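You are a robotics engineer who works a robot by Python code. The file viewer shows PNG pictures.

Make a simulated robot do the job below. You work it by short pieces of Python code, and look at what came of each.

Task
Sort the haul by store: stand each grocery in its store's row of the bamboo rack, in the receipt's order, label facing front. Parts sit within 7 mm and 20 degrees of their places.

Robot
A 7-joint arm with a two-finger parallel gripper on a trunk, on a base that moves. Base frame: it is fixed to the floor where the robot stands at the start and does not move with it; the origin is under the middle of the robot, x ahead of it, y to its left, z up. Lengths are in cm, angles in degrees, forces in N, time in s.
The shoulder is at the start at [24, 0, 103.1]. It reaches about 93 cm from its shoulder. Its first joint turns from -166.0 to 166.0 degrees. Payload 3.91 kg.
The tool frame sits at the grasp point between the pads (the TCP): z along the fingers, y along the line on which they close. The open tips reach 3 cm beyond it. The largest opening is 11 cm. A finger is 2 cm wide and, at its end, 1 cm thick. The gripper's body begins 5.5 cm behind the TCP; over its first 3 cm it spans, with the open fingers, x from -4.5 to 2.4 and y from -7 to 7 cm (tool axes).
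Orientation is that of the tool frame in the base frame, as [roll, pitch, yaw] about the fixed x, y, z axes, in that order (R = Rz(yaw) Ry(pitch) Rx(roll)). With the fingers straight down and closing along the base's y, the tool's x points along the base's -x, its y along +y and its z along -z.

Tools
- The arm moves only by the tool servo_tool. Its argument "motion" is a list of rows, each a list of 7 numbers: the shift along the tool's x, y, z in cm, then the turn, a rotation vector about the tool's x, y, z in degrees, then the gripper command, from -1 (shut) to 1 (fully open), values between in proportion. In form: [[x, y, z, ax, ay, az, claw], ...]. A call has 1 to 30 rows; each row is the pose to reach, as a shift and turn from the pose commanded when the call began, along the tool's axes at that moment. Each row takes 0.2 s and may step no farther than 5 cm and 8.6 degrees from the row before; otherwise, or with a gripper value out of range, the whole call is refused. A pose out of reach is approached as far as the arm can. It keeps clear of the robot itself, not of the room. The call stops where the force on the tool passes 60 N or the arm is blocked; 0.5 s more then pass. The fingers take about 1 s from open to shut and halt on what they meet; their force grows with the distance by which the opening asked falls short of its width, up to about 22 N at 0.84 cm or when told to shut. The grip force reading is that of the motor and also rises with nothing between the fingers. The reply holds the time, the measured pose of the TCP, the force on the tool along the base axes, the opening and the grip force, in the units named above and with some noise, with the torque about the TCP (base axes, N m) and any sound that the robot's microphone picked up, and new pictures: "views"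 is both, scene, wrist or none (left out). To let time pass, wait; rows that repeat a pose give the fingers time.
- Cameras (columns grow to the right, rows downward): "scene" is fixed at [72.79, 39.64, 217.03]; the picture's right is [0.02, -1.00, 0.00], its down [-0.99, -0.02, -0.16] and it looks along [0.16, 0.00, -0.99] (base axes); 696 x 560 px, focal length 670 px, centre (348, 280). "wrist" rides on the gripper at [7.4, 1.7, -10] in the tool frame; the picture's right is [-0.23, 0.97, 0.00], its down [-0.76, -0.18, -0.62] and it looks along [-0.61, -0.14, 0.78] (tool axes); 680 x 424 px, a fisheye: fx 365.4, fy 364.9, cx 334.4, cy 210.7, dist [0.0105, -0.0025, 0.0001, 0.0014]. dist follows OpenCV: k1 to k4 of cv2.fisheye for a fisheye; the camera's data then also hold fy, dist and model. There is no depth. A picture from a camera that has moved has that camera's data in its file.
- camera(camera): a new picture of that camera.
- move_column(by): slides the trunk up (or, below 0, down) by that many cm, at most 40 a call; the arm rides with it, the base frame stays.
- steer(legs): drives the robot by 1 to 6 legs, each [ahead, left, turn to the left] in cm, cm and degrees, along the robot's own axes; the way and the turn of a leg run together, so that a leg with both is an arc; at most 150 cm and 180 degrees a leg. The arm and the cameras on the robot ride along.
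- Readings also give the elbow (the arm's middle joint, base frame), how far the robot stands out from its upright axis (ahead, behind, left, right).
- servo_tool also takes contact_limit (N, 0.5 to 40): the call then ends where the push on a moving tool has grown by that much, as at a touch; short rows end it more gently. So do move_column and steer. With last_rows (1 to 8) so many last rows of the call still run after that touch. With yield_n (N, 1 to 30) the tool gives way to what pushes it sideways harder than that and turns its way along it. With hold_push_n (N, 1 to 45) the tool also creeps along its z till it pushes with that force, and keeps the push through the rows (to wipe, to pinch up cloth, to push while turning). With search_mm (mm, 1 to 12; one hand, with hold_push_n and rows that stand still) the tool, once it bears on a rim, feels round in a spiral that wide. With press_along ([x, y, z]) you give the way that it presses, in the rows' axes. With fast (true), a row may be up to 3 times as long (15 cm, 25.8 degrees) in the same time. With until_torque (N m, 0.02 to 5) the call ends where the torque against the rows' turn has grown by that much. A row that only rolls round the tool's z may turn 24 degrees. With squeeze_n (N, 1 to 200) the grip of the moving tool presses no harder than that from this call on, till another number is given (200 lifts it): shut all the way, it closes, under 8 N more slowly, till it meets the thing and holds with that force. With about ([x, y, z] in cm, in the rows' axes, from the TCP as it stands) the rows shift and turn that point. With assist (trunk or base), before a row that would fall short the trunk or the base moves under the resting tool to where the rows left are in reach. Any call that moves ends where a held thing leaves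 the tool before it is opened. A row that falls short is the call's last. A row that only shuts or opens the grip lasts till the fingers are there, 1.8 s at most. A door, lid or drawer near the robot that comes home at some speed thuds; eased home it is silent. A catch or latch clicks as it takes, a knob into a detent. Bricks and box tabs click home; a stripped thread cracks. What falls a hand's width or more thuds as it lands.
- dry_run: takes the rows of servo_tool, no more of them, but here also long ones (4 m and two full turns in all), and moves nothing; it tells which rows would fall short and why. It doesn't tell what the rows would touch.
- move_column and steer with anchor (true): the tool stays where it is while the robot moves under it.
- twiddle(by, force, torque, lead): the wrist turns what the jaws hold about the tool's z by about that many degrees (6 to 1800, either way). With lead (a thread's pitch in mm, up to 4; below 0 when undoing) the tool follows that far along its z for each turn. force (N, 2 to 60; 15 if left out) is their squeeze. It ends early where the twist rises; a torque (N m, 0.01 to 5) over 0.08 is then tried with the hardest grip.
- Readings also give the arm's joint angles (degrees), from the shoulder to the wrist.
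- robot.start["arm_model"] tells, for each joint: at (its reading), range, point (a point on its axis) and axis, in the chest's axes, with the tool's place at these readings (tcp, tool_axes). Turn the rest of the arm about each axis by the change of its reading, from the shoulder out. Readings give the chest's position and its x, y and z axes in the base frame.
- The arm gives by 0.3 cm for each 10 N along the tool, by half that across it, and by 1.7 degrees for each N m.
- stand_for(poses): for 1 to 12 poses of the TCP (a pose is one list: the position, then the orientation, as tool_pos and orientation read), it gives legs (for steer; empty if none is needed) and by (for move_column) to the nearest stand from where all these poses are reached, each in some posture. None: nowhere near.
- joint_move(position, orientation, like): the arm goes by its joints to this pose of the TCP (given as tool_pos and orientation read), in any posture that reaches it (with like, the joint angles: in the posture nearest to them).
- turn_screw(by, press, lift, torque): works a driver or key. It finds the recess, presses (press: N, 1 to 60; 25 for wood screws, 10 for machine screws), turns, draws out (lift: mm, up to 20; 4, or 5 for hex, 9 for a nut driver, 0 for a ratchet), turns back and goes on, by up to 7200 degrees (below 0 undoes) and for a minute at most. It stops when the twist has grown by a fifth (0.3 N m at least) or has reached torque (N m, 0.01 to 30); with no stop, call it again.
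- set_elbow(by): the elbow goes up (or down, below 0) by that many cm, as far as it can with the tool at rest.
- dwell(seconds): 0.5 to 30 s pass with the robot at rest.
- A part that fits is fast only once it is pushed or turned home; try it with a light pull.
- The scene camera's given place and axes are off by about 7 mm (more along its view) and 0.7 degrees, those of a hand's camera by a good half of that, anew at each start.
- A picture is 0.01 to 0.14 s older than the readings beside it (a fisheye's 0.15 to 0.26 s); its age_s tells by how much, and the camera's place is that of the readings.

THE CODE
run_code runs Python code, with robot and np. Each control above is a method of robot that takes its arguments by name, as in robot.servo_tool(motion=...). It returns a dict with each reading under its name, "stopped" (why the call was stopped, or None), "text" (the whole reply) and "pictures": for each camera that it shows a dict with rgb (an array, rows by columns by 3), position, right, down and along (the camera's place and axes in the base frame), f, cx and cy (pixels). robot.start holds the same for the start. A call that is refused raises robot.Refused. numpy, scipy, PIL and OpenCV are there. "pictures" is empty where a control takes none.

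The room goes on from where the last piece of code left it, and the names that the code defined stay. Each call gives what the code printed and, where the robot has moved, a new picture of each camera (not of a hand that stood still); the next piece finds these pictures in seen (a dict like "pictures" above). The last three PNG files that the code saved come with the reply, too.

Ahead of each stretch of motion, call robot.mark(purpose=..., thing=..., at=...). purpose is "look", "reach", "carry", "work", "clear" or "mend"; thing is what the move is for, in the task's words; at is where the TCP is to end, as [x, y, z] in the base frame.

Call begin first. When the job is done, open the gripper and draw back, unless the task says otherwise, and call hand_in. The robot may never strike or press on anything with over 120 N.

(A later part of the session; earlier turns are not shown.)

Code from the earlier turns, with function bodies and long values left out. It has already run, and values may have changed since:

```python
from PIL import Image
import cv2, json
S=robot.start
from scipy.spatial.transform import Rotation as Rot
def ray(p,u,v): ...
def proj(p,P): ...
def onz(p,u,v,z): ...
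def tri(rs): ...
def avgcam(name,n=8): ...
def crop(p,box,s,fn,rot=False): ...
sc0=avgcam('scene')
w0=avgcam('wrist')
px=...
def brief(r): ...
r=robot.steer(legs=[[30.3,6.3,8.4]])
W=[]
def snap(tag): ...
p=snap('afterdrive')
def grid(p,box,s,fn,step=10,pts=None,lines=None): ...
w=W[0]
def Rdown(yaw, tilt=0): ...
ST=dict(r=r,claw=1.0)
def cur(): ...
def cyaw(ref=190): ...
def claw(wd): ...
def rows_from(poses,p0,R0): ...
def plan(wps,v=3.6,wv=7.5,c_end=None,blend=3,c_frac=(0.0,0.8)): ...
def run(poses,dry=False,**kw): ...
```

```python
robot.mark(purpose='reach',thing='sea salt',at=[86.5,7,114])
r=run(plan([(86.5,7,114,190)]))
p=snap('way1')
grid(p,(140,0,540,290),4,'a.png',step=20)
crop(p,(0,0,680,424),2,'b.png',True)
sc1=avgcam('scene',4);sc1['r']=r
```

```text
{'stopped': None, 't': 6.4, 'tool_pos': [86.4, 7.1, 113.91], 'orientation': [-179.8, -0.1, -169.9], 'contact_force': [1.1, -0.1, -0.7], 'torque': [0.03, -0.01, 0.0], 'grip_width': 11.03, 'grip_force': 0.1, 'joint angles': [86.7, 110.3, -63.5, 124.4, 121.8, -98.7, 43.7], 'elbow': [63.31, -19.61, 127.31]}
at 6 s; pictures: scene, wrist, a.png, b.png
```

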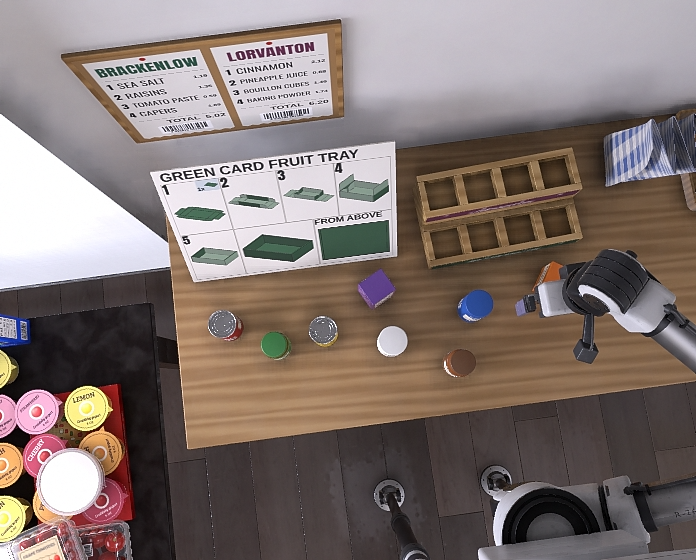

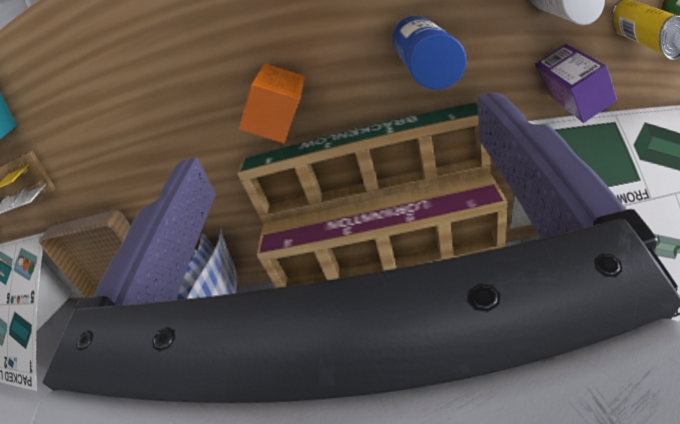

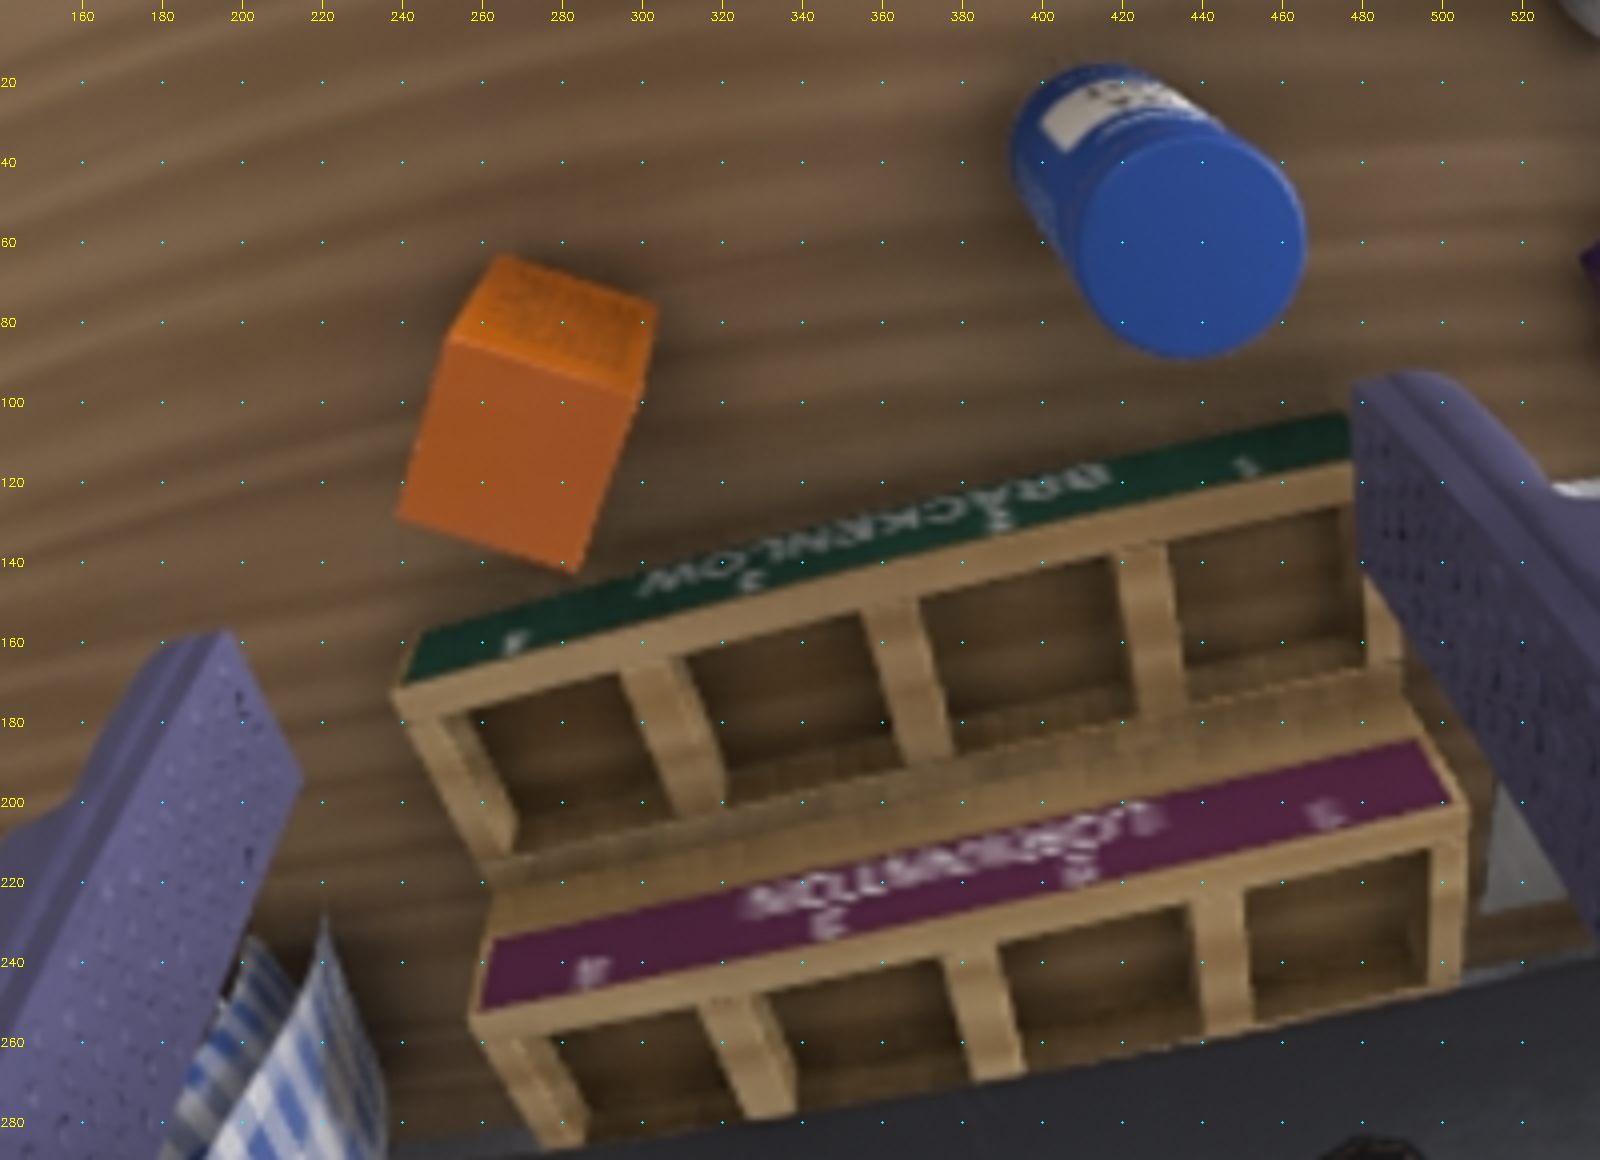

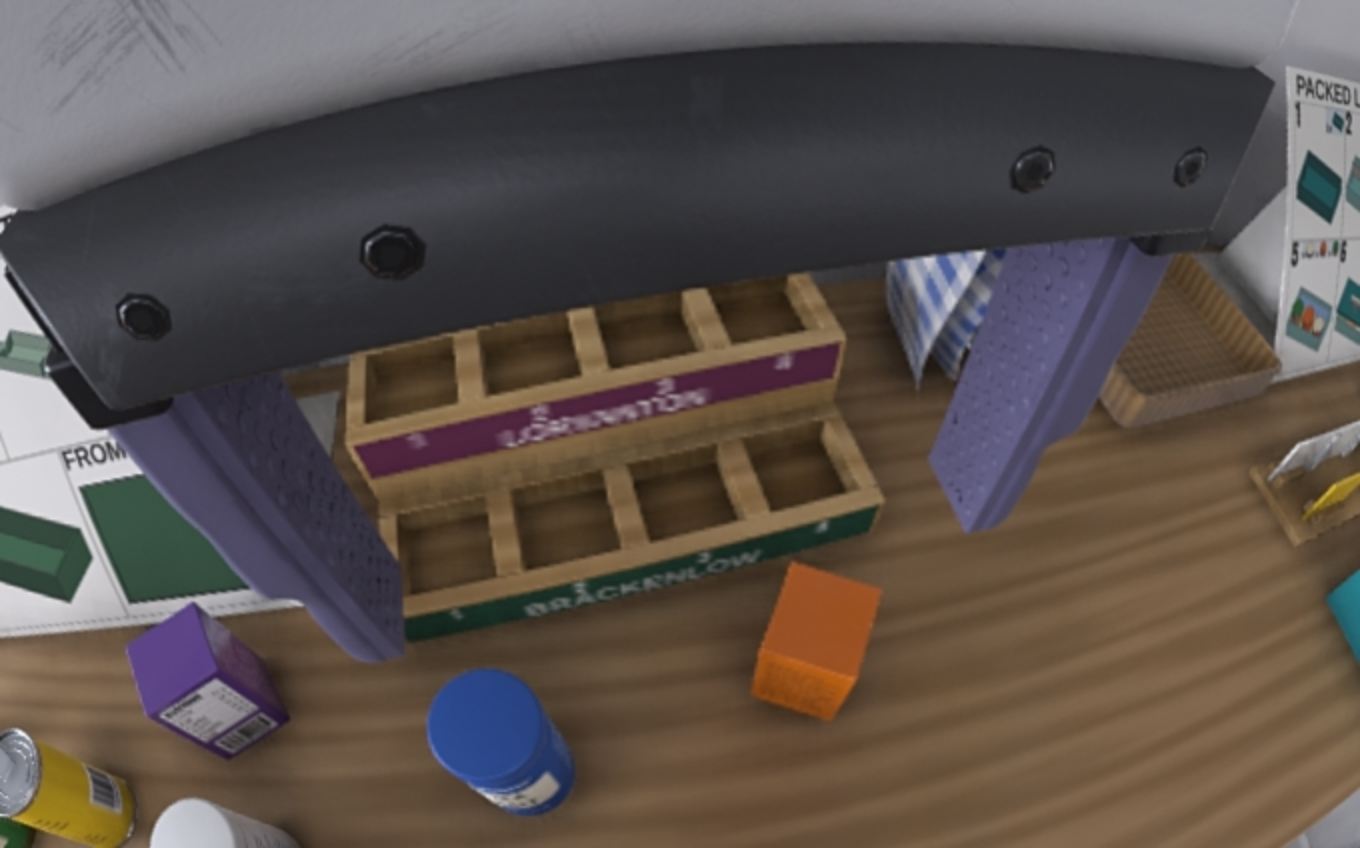

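```python
from scipy.optimize import least_squares
from scipy.ndimage import map_coordinates,gaussian_filter
P={};PR={}
def addp(k,v,s): P[k]=v;PR[k]=(v,s)
for c,sp,sr in(('w',.3,.35),('s',.8,.7)):
    for a in 'xyz': addp(c+'t'+a,0,sp);addp(c+'r'+a,0,sr)
for k,v,s in [('rx',104,3),('ry',10,3),('ra',12,3),('pitch',7.7,1),('a',3,1),('b',3,1),('L',15.8,2),('t',1.1,1),('D',8.4,1),('zf',85,3),('zb',91,3),('zt',81,3),('fw',.9,.3),('fz',3,.15),('fy',5.515,.08)]: addp(k,v,s)
V={'s0':sc0,'w0':W[0],'w1':W[1]}
def cam(name,Q=None):
    Q=Q or P;p=V[name] if isinstance(name,str) else name
    c='w' if p.get('model')=='fisheye' else 's'
    B=np.stack([p['right'],p['down'],p['along']],1);U,_,Vt=np.linalg.svd(B);B=U@Vt
    q=dict(p);q['position']=np.array(p['position'])+B@np.array([Q[c+'t'+a] for a in 'xyz'])
    B=B@Rot.from_rotvec([Q[c+'r'+a] for a in 'xyz'],degrees=True).as_matrix()
    q['right'],q['down'],q['along']=B.T;return q
# hand camera in the tool frame
print(robot.camera(camera='wrist').keys())
p0,R0=cur();print(R0.inv().apply(W[1]['position']-p0),[R0.inv().apply(W[1][k]).round(4).tolist() for k in('right','down','along')])
R00=Rot.from_euler('xyz',S['orientation'],degrees=True);print(R00.inv().apply(w0['position']-np.array(S['tool_pos'])),[R00.inv().apply(w0[k]).round(4).tolist() for k in('right','down','along')])
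print([robot.camera(camera='wrist')['pictures']['wrist']['position'] for i in range(4)])
tc=dict(W[1]);tc['position']=R0.inv().apply(W[1]['position']-p0)
for k in('right','down','along'): tc[k]=R0.inv().apply(W[1][k])
print(proj(tc,[[1,-5.515,3],[-1,-5.515,3],[1,5.515,3],[-1,5.515,3]]))
grid(W[1],(230,140,380,290),9,'a.png')
grid(W[1],(370,85,530,280),8,'b.png')
```

```text
dict_keys(['stopped', 'text', 'taken', 'pictures'])
[  7.26   1.62 -10.16] [[-0.2288, 0.9735, -0.0015], [-0.7621, -0.1801, -0.6218], [-0.6056, -0.1411, 0.7831]]
[  7.32   1.69 -10.04] [[-0.2268, 0.9739, 0.0004], [-0.7616, -0.1771, -0.6234], [-0.607, -0.1418, 0.782]]
[array([ 78.98,   7.46, 124.08]), array([ 78.98,   7.46, 124.08]), array([ 78.98,   7.46, 124.08]), array([ 78.98,   7.46, 124.08])]
[[206.67 161.62]
 [224.14 197.58]
 [465.16 107.42]
 [467.23 149.99]]
at 6 s; pictures: a.png, b.png
```

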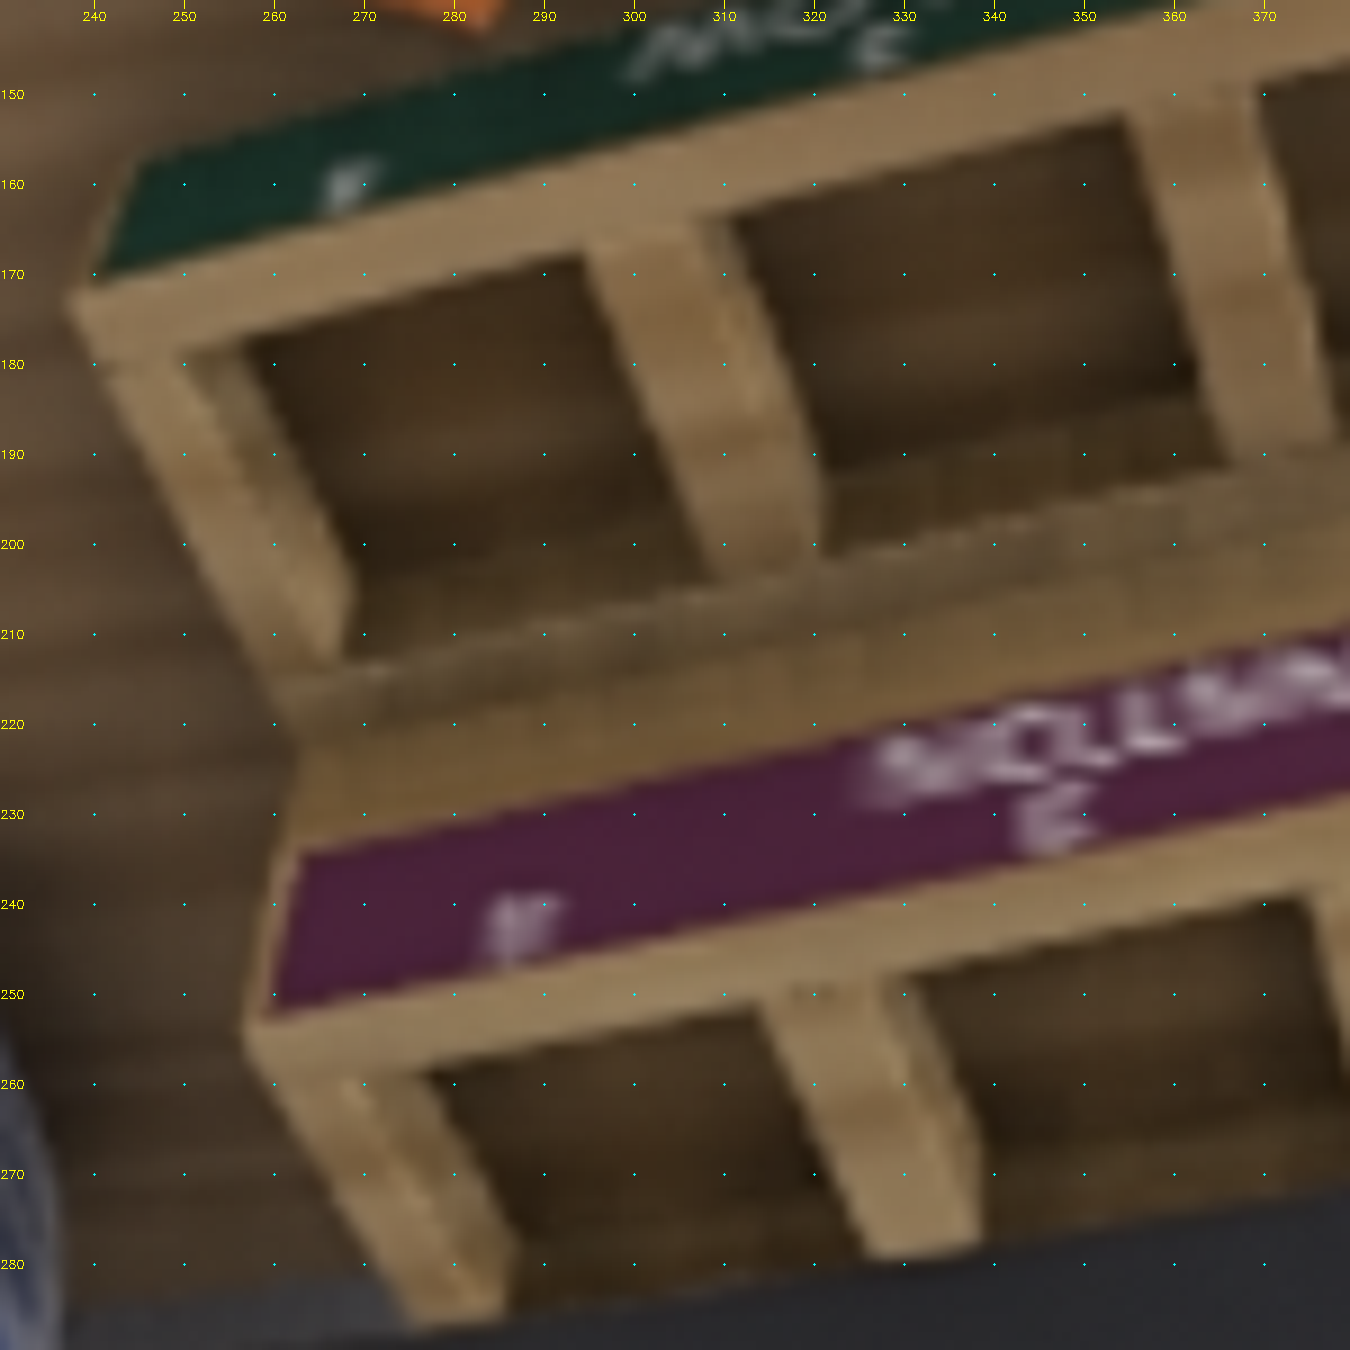

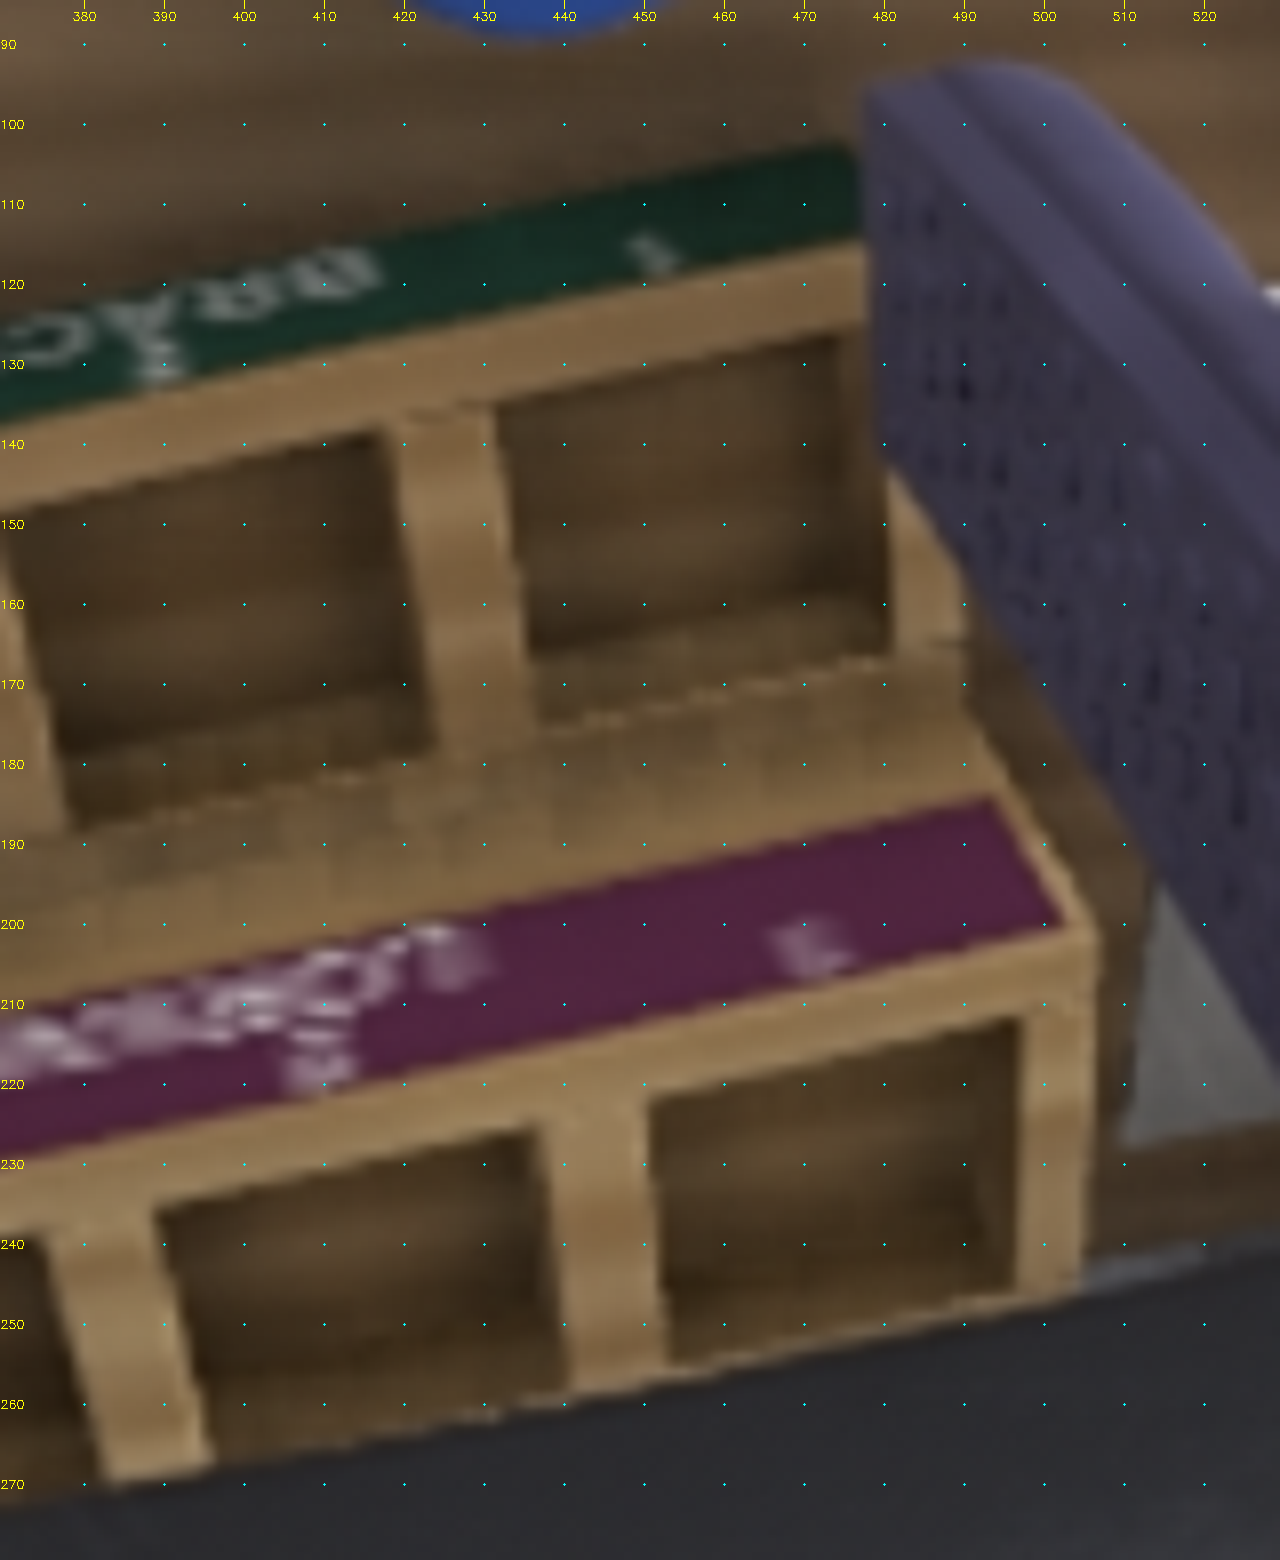

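```python
TCp=np.array([7.38,1.7,-10.0]);TCB=np.array([[-0.2268,0.9739,0],[-0.7616,-0.1774,-0.6232],[-0.607,-0.1414,0.782]]).T
U,_,Vt=np.linalg.svd(TCB);TCB=U@Vt
tc=dict(W[1]);tc['position']=TCp;tc['right'],tc['down'],tc['along']=TCB.T;V['tool']=tc
addp('fz',2.5,1.0)
def RK(Q,u,v,z):
    a=np.radians(Q['ra']);return np.array([Q['rx']+v*np.cos(a)-u*np.sin(a),Q['ry']+v*np.sin(a)+u*np.cos(a),z])
def pk(row,i,su,sv): return lambda Q:RK(Q,(2.5-i)*Q['pitch']+su*Q['a'],row*Q['D']+sv*Q['b'],Q['zb'] if row else Q['zf'])
def oc(row,su,sv): return lambda Q:RK(Q,su*Q['L'],row*Q['D']+sv*(Q['b']+Q['t']),Q['zb'] if row else Q['zf'])
def bx(n,sf,sl,top):  # sf:+1 label side, sl:+1 left of the label direction
    def f(Q):
        a=np.radians(Q[n+'_a']);d=np.array([np.cos(a),np.sin(a)]);l=np.array([-d[1],d[0]])
        return np.r_[np.array([Q[n+'_x'],Q[n+'_y']])+d*sf*Q[n+'_d']/2+l*sl*Q[n+'_w']/2,Q['zt']+(Q[n+'_h'] if top else 0)]
    return f
for n,x,y,a in(('bouillon',94,1,65),('raisins',92,35,35)):
    for k,v,s in(('x',x,3),('y',y,3),('a',a,10),('d',5,1),('w',5.4,1),('h',8.5,2)): addp(n+'_'+k,v,s)
OB=[]
def ob(v,f,u,w_,s=.6): OB.append((v,f,np.array([u,w_]),s))
z8=lambda X,Y:(405+X/8-.5,140+Y/8-.5)
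for f,q in [(oc(0,-1,-1),(1424,782)),(oc(0,1,-1),(188,1016)),(oc(1,-1,-1),(1421,390)),(oc(1,-1,1),(1337,57)),(oc(1,1,1),(90,291))]: ob('s0',f,*z8(*q),.5)
for i,q in enumerate([(198,567),(506,510),(812,452),(1120,393)]): ob('s0',pk(1,i+1,1,-1),*z8(*q),.4)
for i,q in enumerate([(150,332),(455,276),(757,220),(1061,163)]): ob('s0',pk(1,i+1,1,1),*z8(*q),.4)
for i,q in enumerate([(393,287),(697,231),(1001,175),(1304,117)]): ob('s0',pk(1,i+1,-1,1),*z8(*q),.5)
for i,q in enumerate([(243,955),(540,900),(836,843),(1132,787)]): ob('s0',pk(0,i+1,1,-1),*z8(*q),.4)
for i,q in enumerate([(196,729),(490,674),(783,618),(1077,562)]): ob('s0',pk(0,i+1,1,1),*z8(*q),.5)
for f,q in [(oc(0,-1,-1),(236.8,172.2)),(oc(1,-1,-1),(256.3,254.5)),(oc(1,1,-1),(507,200.7)),
  (pk(0,4,1,-1),(294.2,167.3)),(pk(0,3,1,-1),(354.4,152)),(pk(0,2,1,-1),(418.4,137.8)),(pk(0,1,-1,-1),(431.3,135)),(pk(0,4,-1,-1),(248.5,179.3)),(pk(0,3,-1,-1),(306.5,164.2)),
  (pk(0,4,1,1),(309,205.3)),(pk(0,3,1,1),(366.5,191.7)),(pk(0,2,1,1),(424.3,179)),(pk(0,1,-1,1),(436.3,176.3)),(pk(0,1,1,1),(481.3,166.5)),
  (pk(1,4,1,-1),(313.6,250.6)),(pk(1,3,1,-1),(374.8,238.2)),(pk(1,2,-1,-1),(388.3,235.5)),(pk(1,2,1,-1),(436.8,225)),(pk(1,1,-1,-1),(450.2,222)),(pk(1,1,1,-1),(497.3,211.3))]: ob('w1',f,*q)
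for f,q in [(oc(0,-1,-1),(429.7,167)),(oc(1,-1,-1),(446.5,238)),(oc(0,1,-1),(611,125.7)),(oc(1,1,-1),(624,190.7)),(pk(0,4,-1,-1),(439.5,173.5)),(pk(0,4,1,-1),(478.5,164.3)),(pk(1,4,-1,-1),(455,243.3)),(pk(1,4,1,-1),(492.7,233.5)),(pk(0,1,-1,-1),(574.7,140)),(pk(0,1,1,-1),(604.3,133))]: ob('w0',f,*q,.8)
# bouillon: label towards 65 deg; its left (155 deg) is the robot's side
B_='bouillon'
for f,q in [(bx(B_,-1,1,1),(251.3,83.3)),(bx(B_,1,1,1),(299.3,97.5)),(bx(B_,1,-1,1),(283.7,143)),(bx(B_,-1,-1,1),(238.3,128.7)),(bx(B_,-1,1,0),(263.8,63)),(bx(B_,1,1,0),(304.3,75.5))]: ob('w1',f,*q)
for f,q in [(bx(B_,-1,1,0),(462.5,76.5)),(bx(B_,-1,-1,0),(445.5,108)),(bx(B_,-1,-1,1),(460.5,132))]: ob('w0',f,*q,1)
for sx,sy,q in[(1,-1,(196.5,157.3)),(-1,-1,(215.3,194.3)),(1,1,(477.3,95.7)),(-1,1,(479,141))]:
    ob('tool',(lambda sx,sy:lambda Q:np.array([sx*Q['fw'],sy*Q['fy'],Q['fz']]))(sx,sy),*q,1)
grid(sc0,(525,250,590,310),14,'a.png',step=5);grid(sc0,(345,260,410,320),14,'b.png',step=5);grid(W[1],(520,0,680,135),8,'c.png')
ED={}  # edge observations: key -> (view, f(Q)->Nx3, pixels, normals, sigma)
def fit(keys=None,show=True):
    keys=keys or list(P)
    def res(x):
        Q=dict(P);Q.update(zip(keys,x));C={}
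        def gc(v):
            if v not in C:C[v]=cam(v,Q)
            return C[v]
        o=[np.array([(Q[k]-PR[k][0])/PR[k][1] for k in keys])]
        for v,f,q,s in OB:o.append((proj(gc(v),f(Q))[0]-q)/s)
        for v,f,q,nn,s in ED.values():o.append(((proj(gc(v),f(Q))-q)*nn).sum(1)/s)
        return np.concatenate(o)
    R=least_squares(res,[P[k] for k in keys],loss='soft_l1',f_scale=2,x_scale='jac')
    P.update(zip(keys,R.x));sd=np.sqrt(np.diag(np.linalg.inv(R.jac.T@R.jac)))
    if show:print('rms',np.sqrt(np.mean(R.fun**2)).round(2),' '.join(f'{k}={P[k]:.2f}({s:.2f})' for k,s in zip(keys,sd) if show is True or any(k.startswith(t) for t in show)))
    return R
R=fit()
```

```text
rms 0.64 wtx=-0.15(0.05) wrx=-0.07(0.25) wty=0.53(0.27) wry=0.22(0.17) wtz=0.81(0.35) wrz=0.65(0.09) stx=-0.06(0.60) srx=-0.48(0.30) sty=0.07(0.67) sry=-0.28(0.26) stz=-0.77(0.54) srz=0.09(0.18) rx=103.88(0.17) ry=10.09(0.09) ra=12.02(0.16) pitch=7.59(0.02) a=3.00(0.02) b=2.98(0.02) L=15.58(0.05) t=1.31(0.04) D=8.59(0.06) zf=86.15(0.47) zb=92.12(0.47) zt=82.53(0.49) fw=0.97(0.03) fz=2.58(0.45) fy=5.57(0.08) bouillon_x=93.90(0.17) bouillon_y=-0.03(0.09) bouillon_a=65.81(0.44) bouillon_d=4.94(0.05) bouillon_w=5.34(0.07) bouillon_h=7.35(0.18) raisins_x=92.00(3.00) raisins_y=35.00(3.00) raisins_a=35.00(10.00) raisins_d=5.00(1.00) raisins_w=5.40(1.00) raisins_h=8.50(2.00)
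at 6 s; pictures: a.png, b.png, c.png
```

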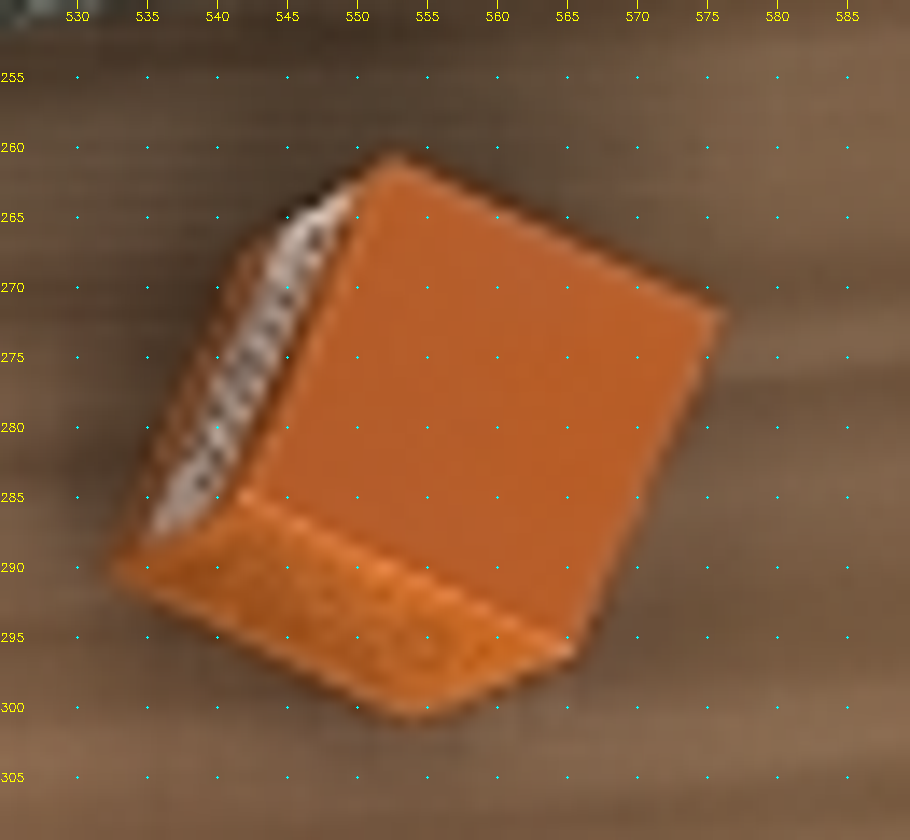

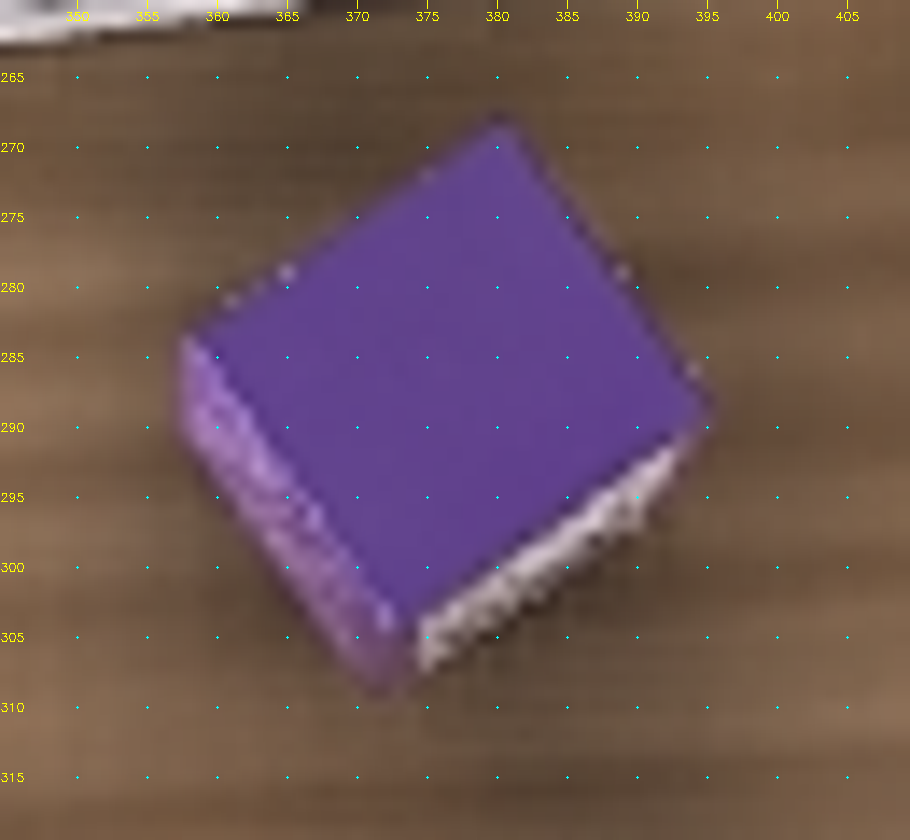

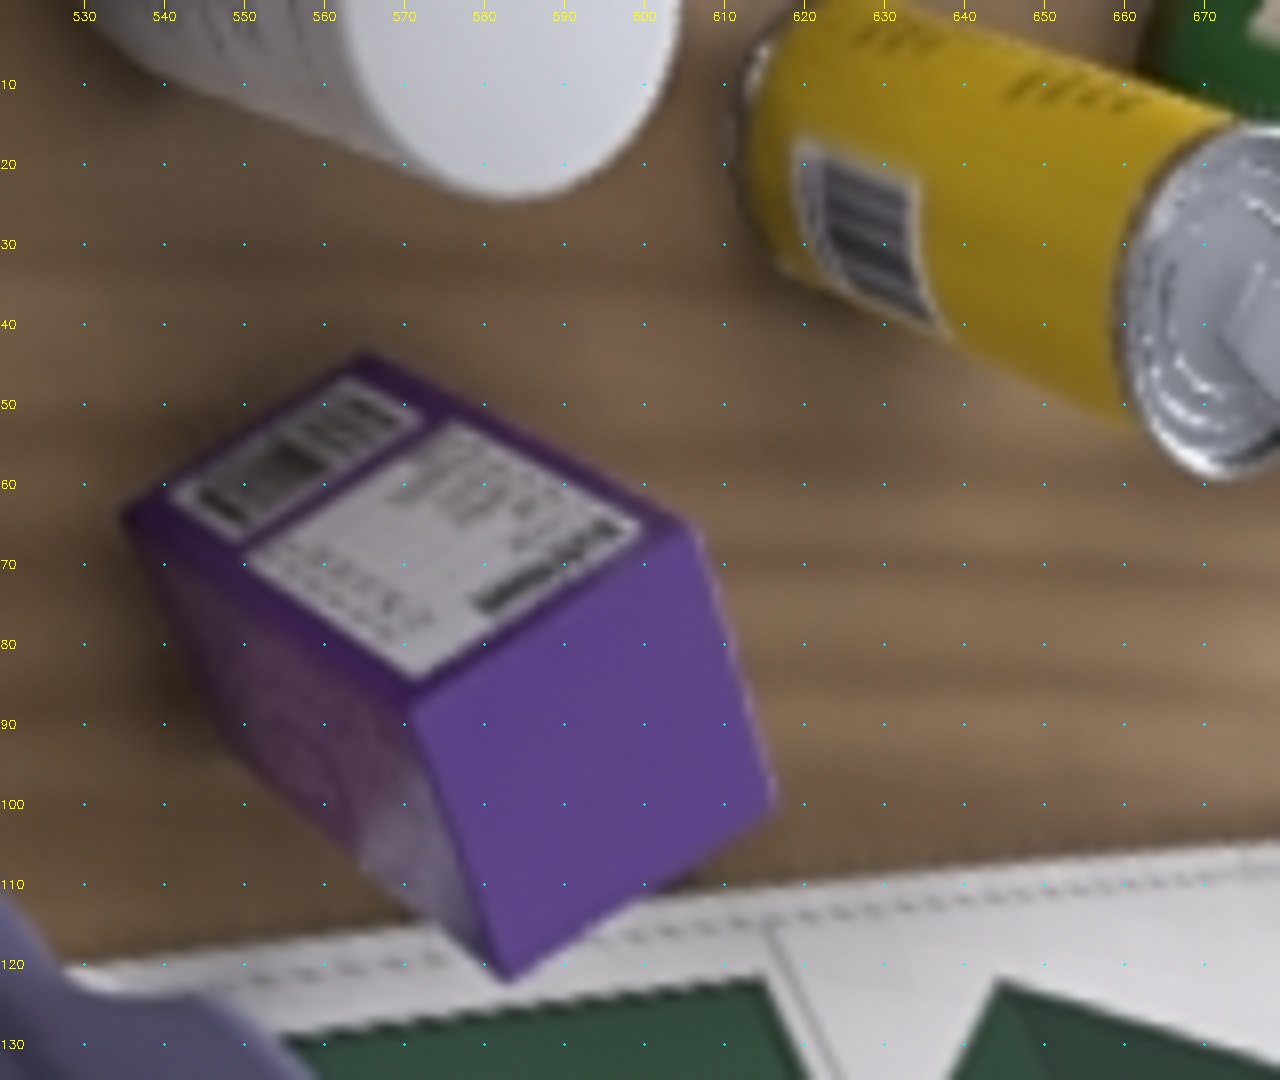

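```python
for f,q in [(bx(B_,-1,1,1),(565.8,296.3)),(bx(B_,1,1,1),(541.3,285)),(bx(B_,1,-1,1),(552,260)),(bx(B_,-1,-1,1),(576.7,271.6)),(bx(B_,-1,1,0),(555,301.7)),(bx(B_,1,1,0),(531.7,290.6))]: ob('s0',f,*q,.5)
R_='raisins'
for f,q in [(bx(R_,1,-1,1),(380.3,267.3)),(bx(R_,1,1,1),(357.7,283)),(bx(R_,-1,1,1),(372.5,304.5)),(bx(R_,-1,-1,1),(395.4,288.7))]: ob('s0',f,*q,.5)
for f,q in [(bx(R_,1,-1,1),(582.7,122.7)),(bx(R_,1,1,1),(616.7,100.7)),(bx(R_,-1,1,1),(606,65)),(bx(R_,-1,-1,1),(570.7,87.7)),(bx(R_,-1,-1,0),(534,64)),(bx(R_,-1,1,0),(565,43.2))]: ob('w1',f,*q)
for f,q in [(bx(R_,1,-1,1),(673.5,135)),(bx(R_,-1,-1,0),(636.5,89)),(bx(R_,-1,1,0),(656,74))]: ob('w0',f,*q,1)
RND=dict(tomato=(8.6,2.7),capers=(10,2.4),pine=(9.8,2.65),baking=(8,2.7),salt=(11,2.7),cinn=(10,2.4))
for n,(h,rr) in RND.items():
    c=onz(cam('s0'),*px[n],P['zt']+h)
    for k,v,s in(('x',c[0],3),('y',c[1],3),('r',rr,1),('h',h,1.5)): addp(n+'_'+k,v,s)
def circ(n,ph): return lambda Q:np.stack([Q[n+'_x']+Q[n+'_r']*np.cos(ph),Q[n+'_y']+Q[n+'_r']*np.sin(ph),np.full(len(ph),Q['zt']+Q[n+'_h'])],1)
def find_edges(img,q,nn,rng,thr=3):
    t=np.arange(-rng,rng+.01,.25);X=q[:,None,:]+nn[:,None,:]*t[None,:,None]
    I=np.stack([map_coordinates(gaussian_filter(img[...,c].astype(float),.5),[X[...,1],X[...,0]],order=3,mode='nearest') for c in range(3)],-1)
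    g=np.linalg.norm(np.gradient(I,axis=1),axis=2)*4
    j=(g*np.exp(-.5*(t/rng/1.2)**2)).argmax(1);e=X[np.arange(len(q)),j];gm=g[np.arange(len(q)),j]
    ok=(j>0)&(j<len(t)-1)&(gm>thr)&(e[:,0]>2)&(e[:,1]>2)&(e[:,0]<img.shape[1]-3)&(e[:,1]<img.shape[0]-3)
    return e,ok
def edge_circle(v,n,rng=3,s=1.2,N=36,arc=None,shift=(0,0)):
    ph=np.linspace(0,2*np.pi,N,endpoint=False) if arc is None else np.radians(np.concatenate([np.arange(a,b,360/N) for a,b in arc]))
    c=cam(v);q=proj(c,circ(n,ph)(P));tg=proj(c,circ(n,ph+.01)(P))-q;tg/=np.linalg.norm(tg,axis=1)[:,None];nn=np.stack([tg[:,1],-tg[:,0]],1)
    e,ok=find_edges(V[v]['rgb'],q+np.array(shift),nn,rng)
    ED[(v,n)]=(v,circ(n,ph[ok]),e[ok],nn[ok],s)
def okeys(n): return [k for k in P if k.startswith(n+'_')]
X,_=tri([ray(cam('s0'),478,303),ray(cam('w0'),609.5,93.5),ray(cam('w1'),437,60)]);P['salt_x'],P['salt_y'],P['salt_h']=X[0],X[1],X[2]-P['zt']
for it in range(2):
    for n in RND: edge_circle('s0',n,2,1.0)
    for v in('w0','w1'): edge_circle(v,'salt',3)
    R=fit(show=it==1)
def wire(n):
    if n in RND:
        ph=np.linspace(0,2*np.pi,37);T=circ(n,ph)(P);Bt=T.copy();Bt[:,2]=P['zt'];return [T,Bt]
    o=[(1,1),(1,-1),(-1,-1),(-1,1),(1,1)]
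    return [[bx(n,a,b,t)(P) for a,b in o] for t in(0,1)]
def rackwire(): return [[pk(r_,i,a,b)(P) for a,b in[(1,1),(1,-1),(-1,-1),(-1,1),(1,1)]] for r_ in(0,1) for i in(1,2,3,4)]
ALL=list(RND)+['raisins','bouillon']
grid(cam('w1'),(220,0,680,290),3,'a.png',0,lines=sum([wire(n) for n in ALL],[])+rackwire())
grid(cam('s0'),(190,140,600,390),4,'b.png',0,lines=sum([wire(n) for n in ALL],[])+rackwire())
def unwrap(cs,c,rr,z0,z1,fn,a0=0,a1=360,k=4):
    out=[]
    for cc in cs:
        A,Z=np.meshgrid(np.radians(np.arange(a0,a1,1/k)),np.linspace(z1,z0,int((z1-z0)*24)))
        Pn=np.stack([c[0]+rr*np.cos(A),c[1]+rr*np.sin(A),Z],-1);q=proj(cc,Pn.reshape(-1,3)).reshape(*A.shape,2).astype(np.float32)
        im=cv2.remap(cc['rgb'],q[...,0],q[...,1],cv2.INTER_CUBIC)
        vis=((cc['position'][0]-Pn[...,0])*np.cos(A)+(cc['position'][1]-Pn[...,1])*np.sin(A))>0
        im[~vis]=0
        for a in range(a0,a1,10):
            x=(a-a0)*k;cv2.line(im,(x,0),(x,8),(255,255,0),1)
            if a%20==0:cv2.putText(im,str(a),(x-12,20),0,.45,(255,255,0),1)
        out.append(im)
    Image.fromarray(np.concatenate(out)).save(fn)
V['wi']=w0
unwrap([cam(v) for v in('s0','wi','w0','w1')],(P['salt_x'],P['salt_y']),P['salt_r']-.03,P['zt'],P['zt']+P['salt_h'],'c.png')
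```

```text
rms 0.58 wtx=-0.14(0.04) wrx=-0.09(0.20) wty=0.52(0.27) wry=0.17(0.12) wtz=0.83(0.35) wrz=0.63(0.07) stx=0.31(0.51) srx=-0.40(0.25) sty=0.34(0.55) sry=-0.42(0.23) stz=-0.94(0.51) srz=-0.04(0.12) rx=103.89(0.15) ry=10.06(0.06) ra=12.10(0.13) pitch=7.59(0.02) a=3.00(0.02) b=2.98(0.02) L=15.58(0.05) t=1.31(0.04) D=8.58(0.05) zf=86.13(0.46) zb=92.11(0.46) zt=82.52(0.47) fw=0.97(0.03) fz=2.59(0.45) fy=5.56(0.08) bouillon_x=93.95(0.15) bouillon_y=-0.06(0.07) bouillon_a=65.81(0.38) bouillon_d=5.01(0.05) bouillon_w=5.38(0.06) bouillon_h=7.27(0.14) raisins_x=91.44(0.13) raisins_y=35.26(0.08) raisins_a=35.93(0.48) raisins_d=4.99(0.06) raisins_w=5.29(0.06) raisins_h=8.70(0.10) tomato_x=83.53(0.21) tomato_y=64.37(0.34) tomato_r=2.61(0.05) tomato_h=8.59(1.49) capers_x=79.79(0.17) capers_y=54.07(0.22) capers_r=2.51(0.05) capers_h=10.00(1.50) pine_x=82.87(0.19) pine_y=45.30(0.13) pine_r=2.57(0.05) pine_h=9.79(1.50) baking_x=81.14(0.17) baking_y=32.10(0.12) baking_r=2.86(0.05) baking_h=8.00(1.50) salt_x=88.43(0.12) salt_y=16.02(0.05) salt_r=2.63(0.02) salt_h=10.34(0.12) cinn_x=77.43(0.15) cinn_y=19.02(0.26) cinn_r=2.40(0.04) cinn_h=10.01(1.49)
at 6 s; pictures: a.png, b.png, c.png
```

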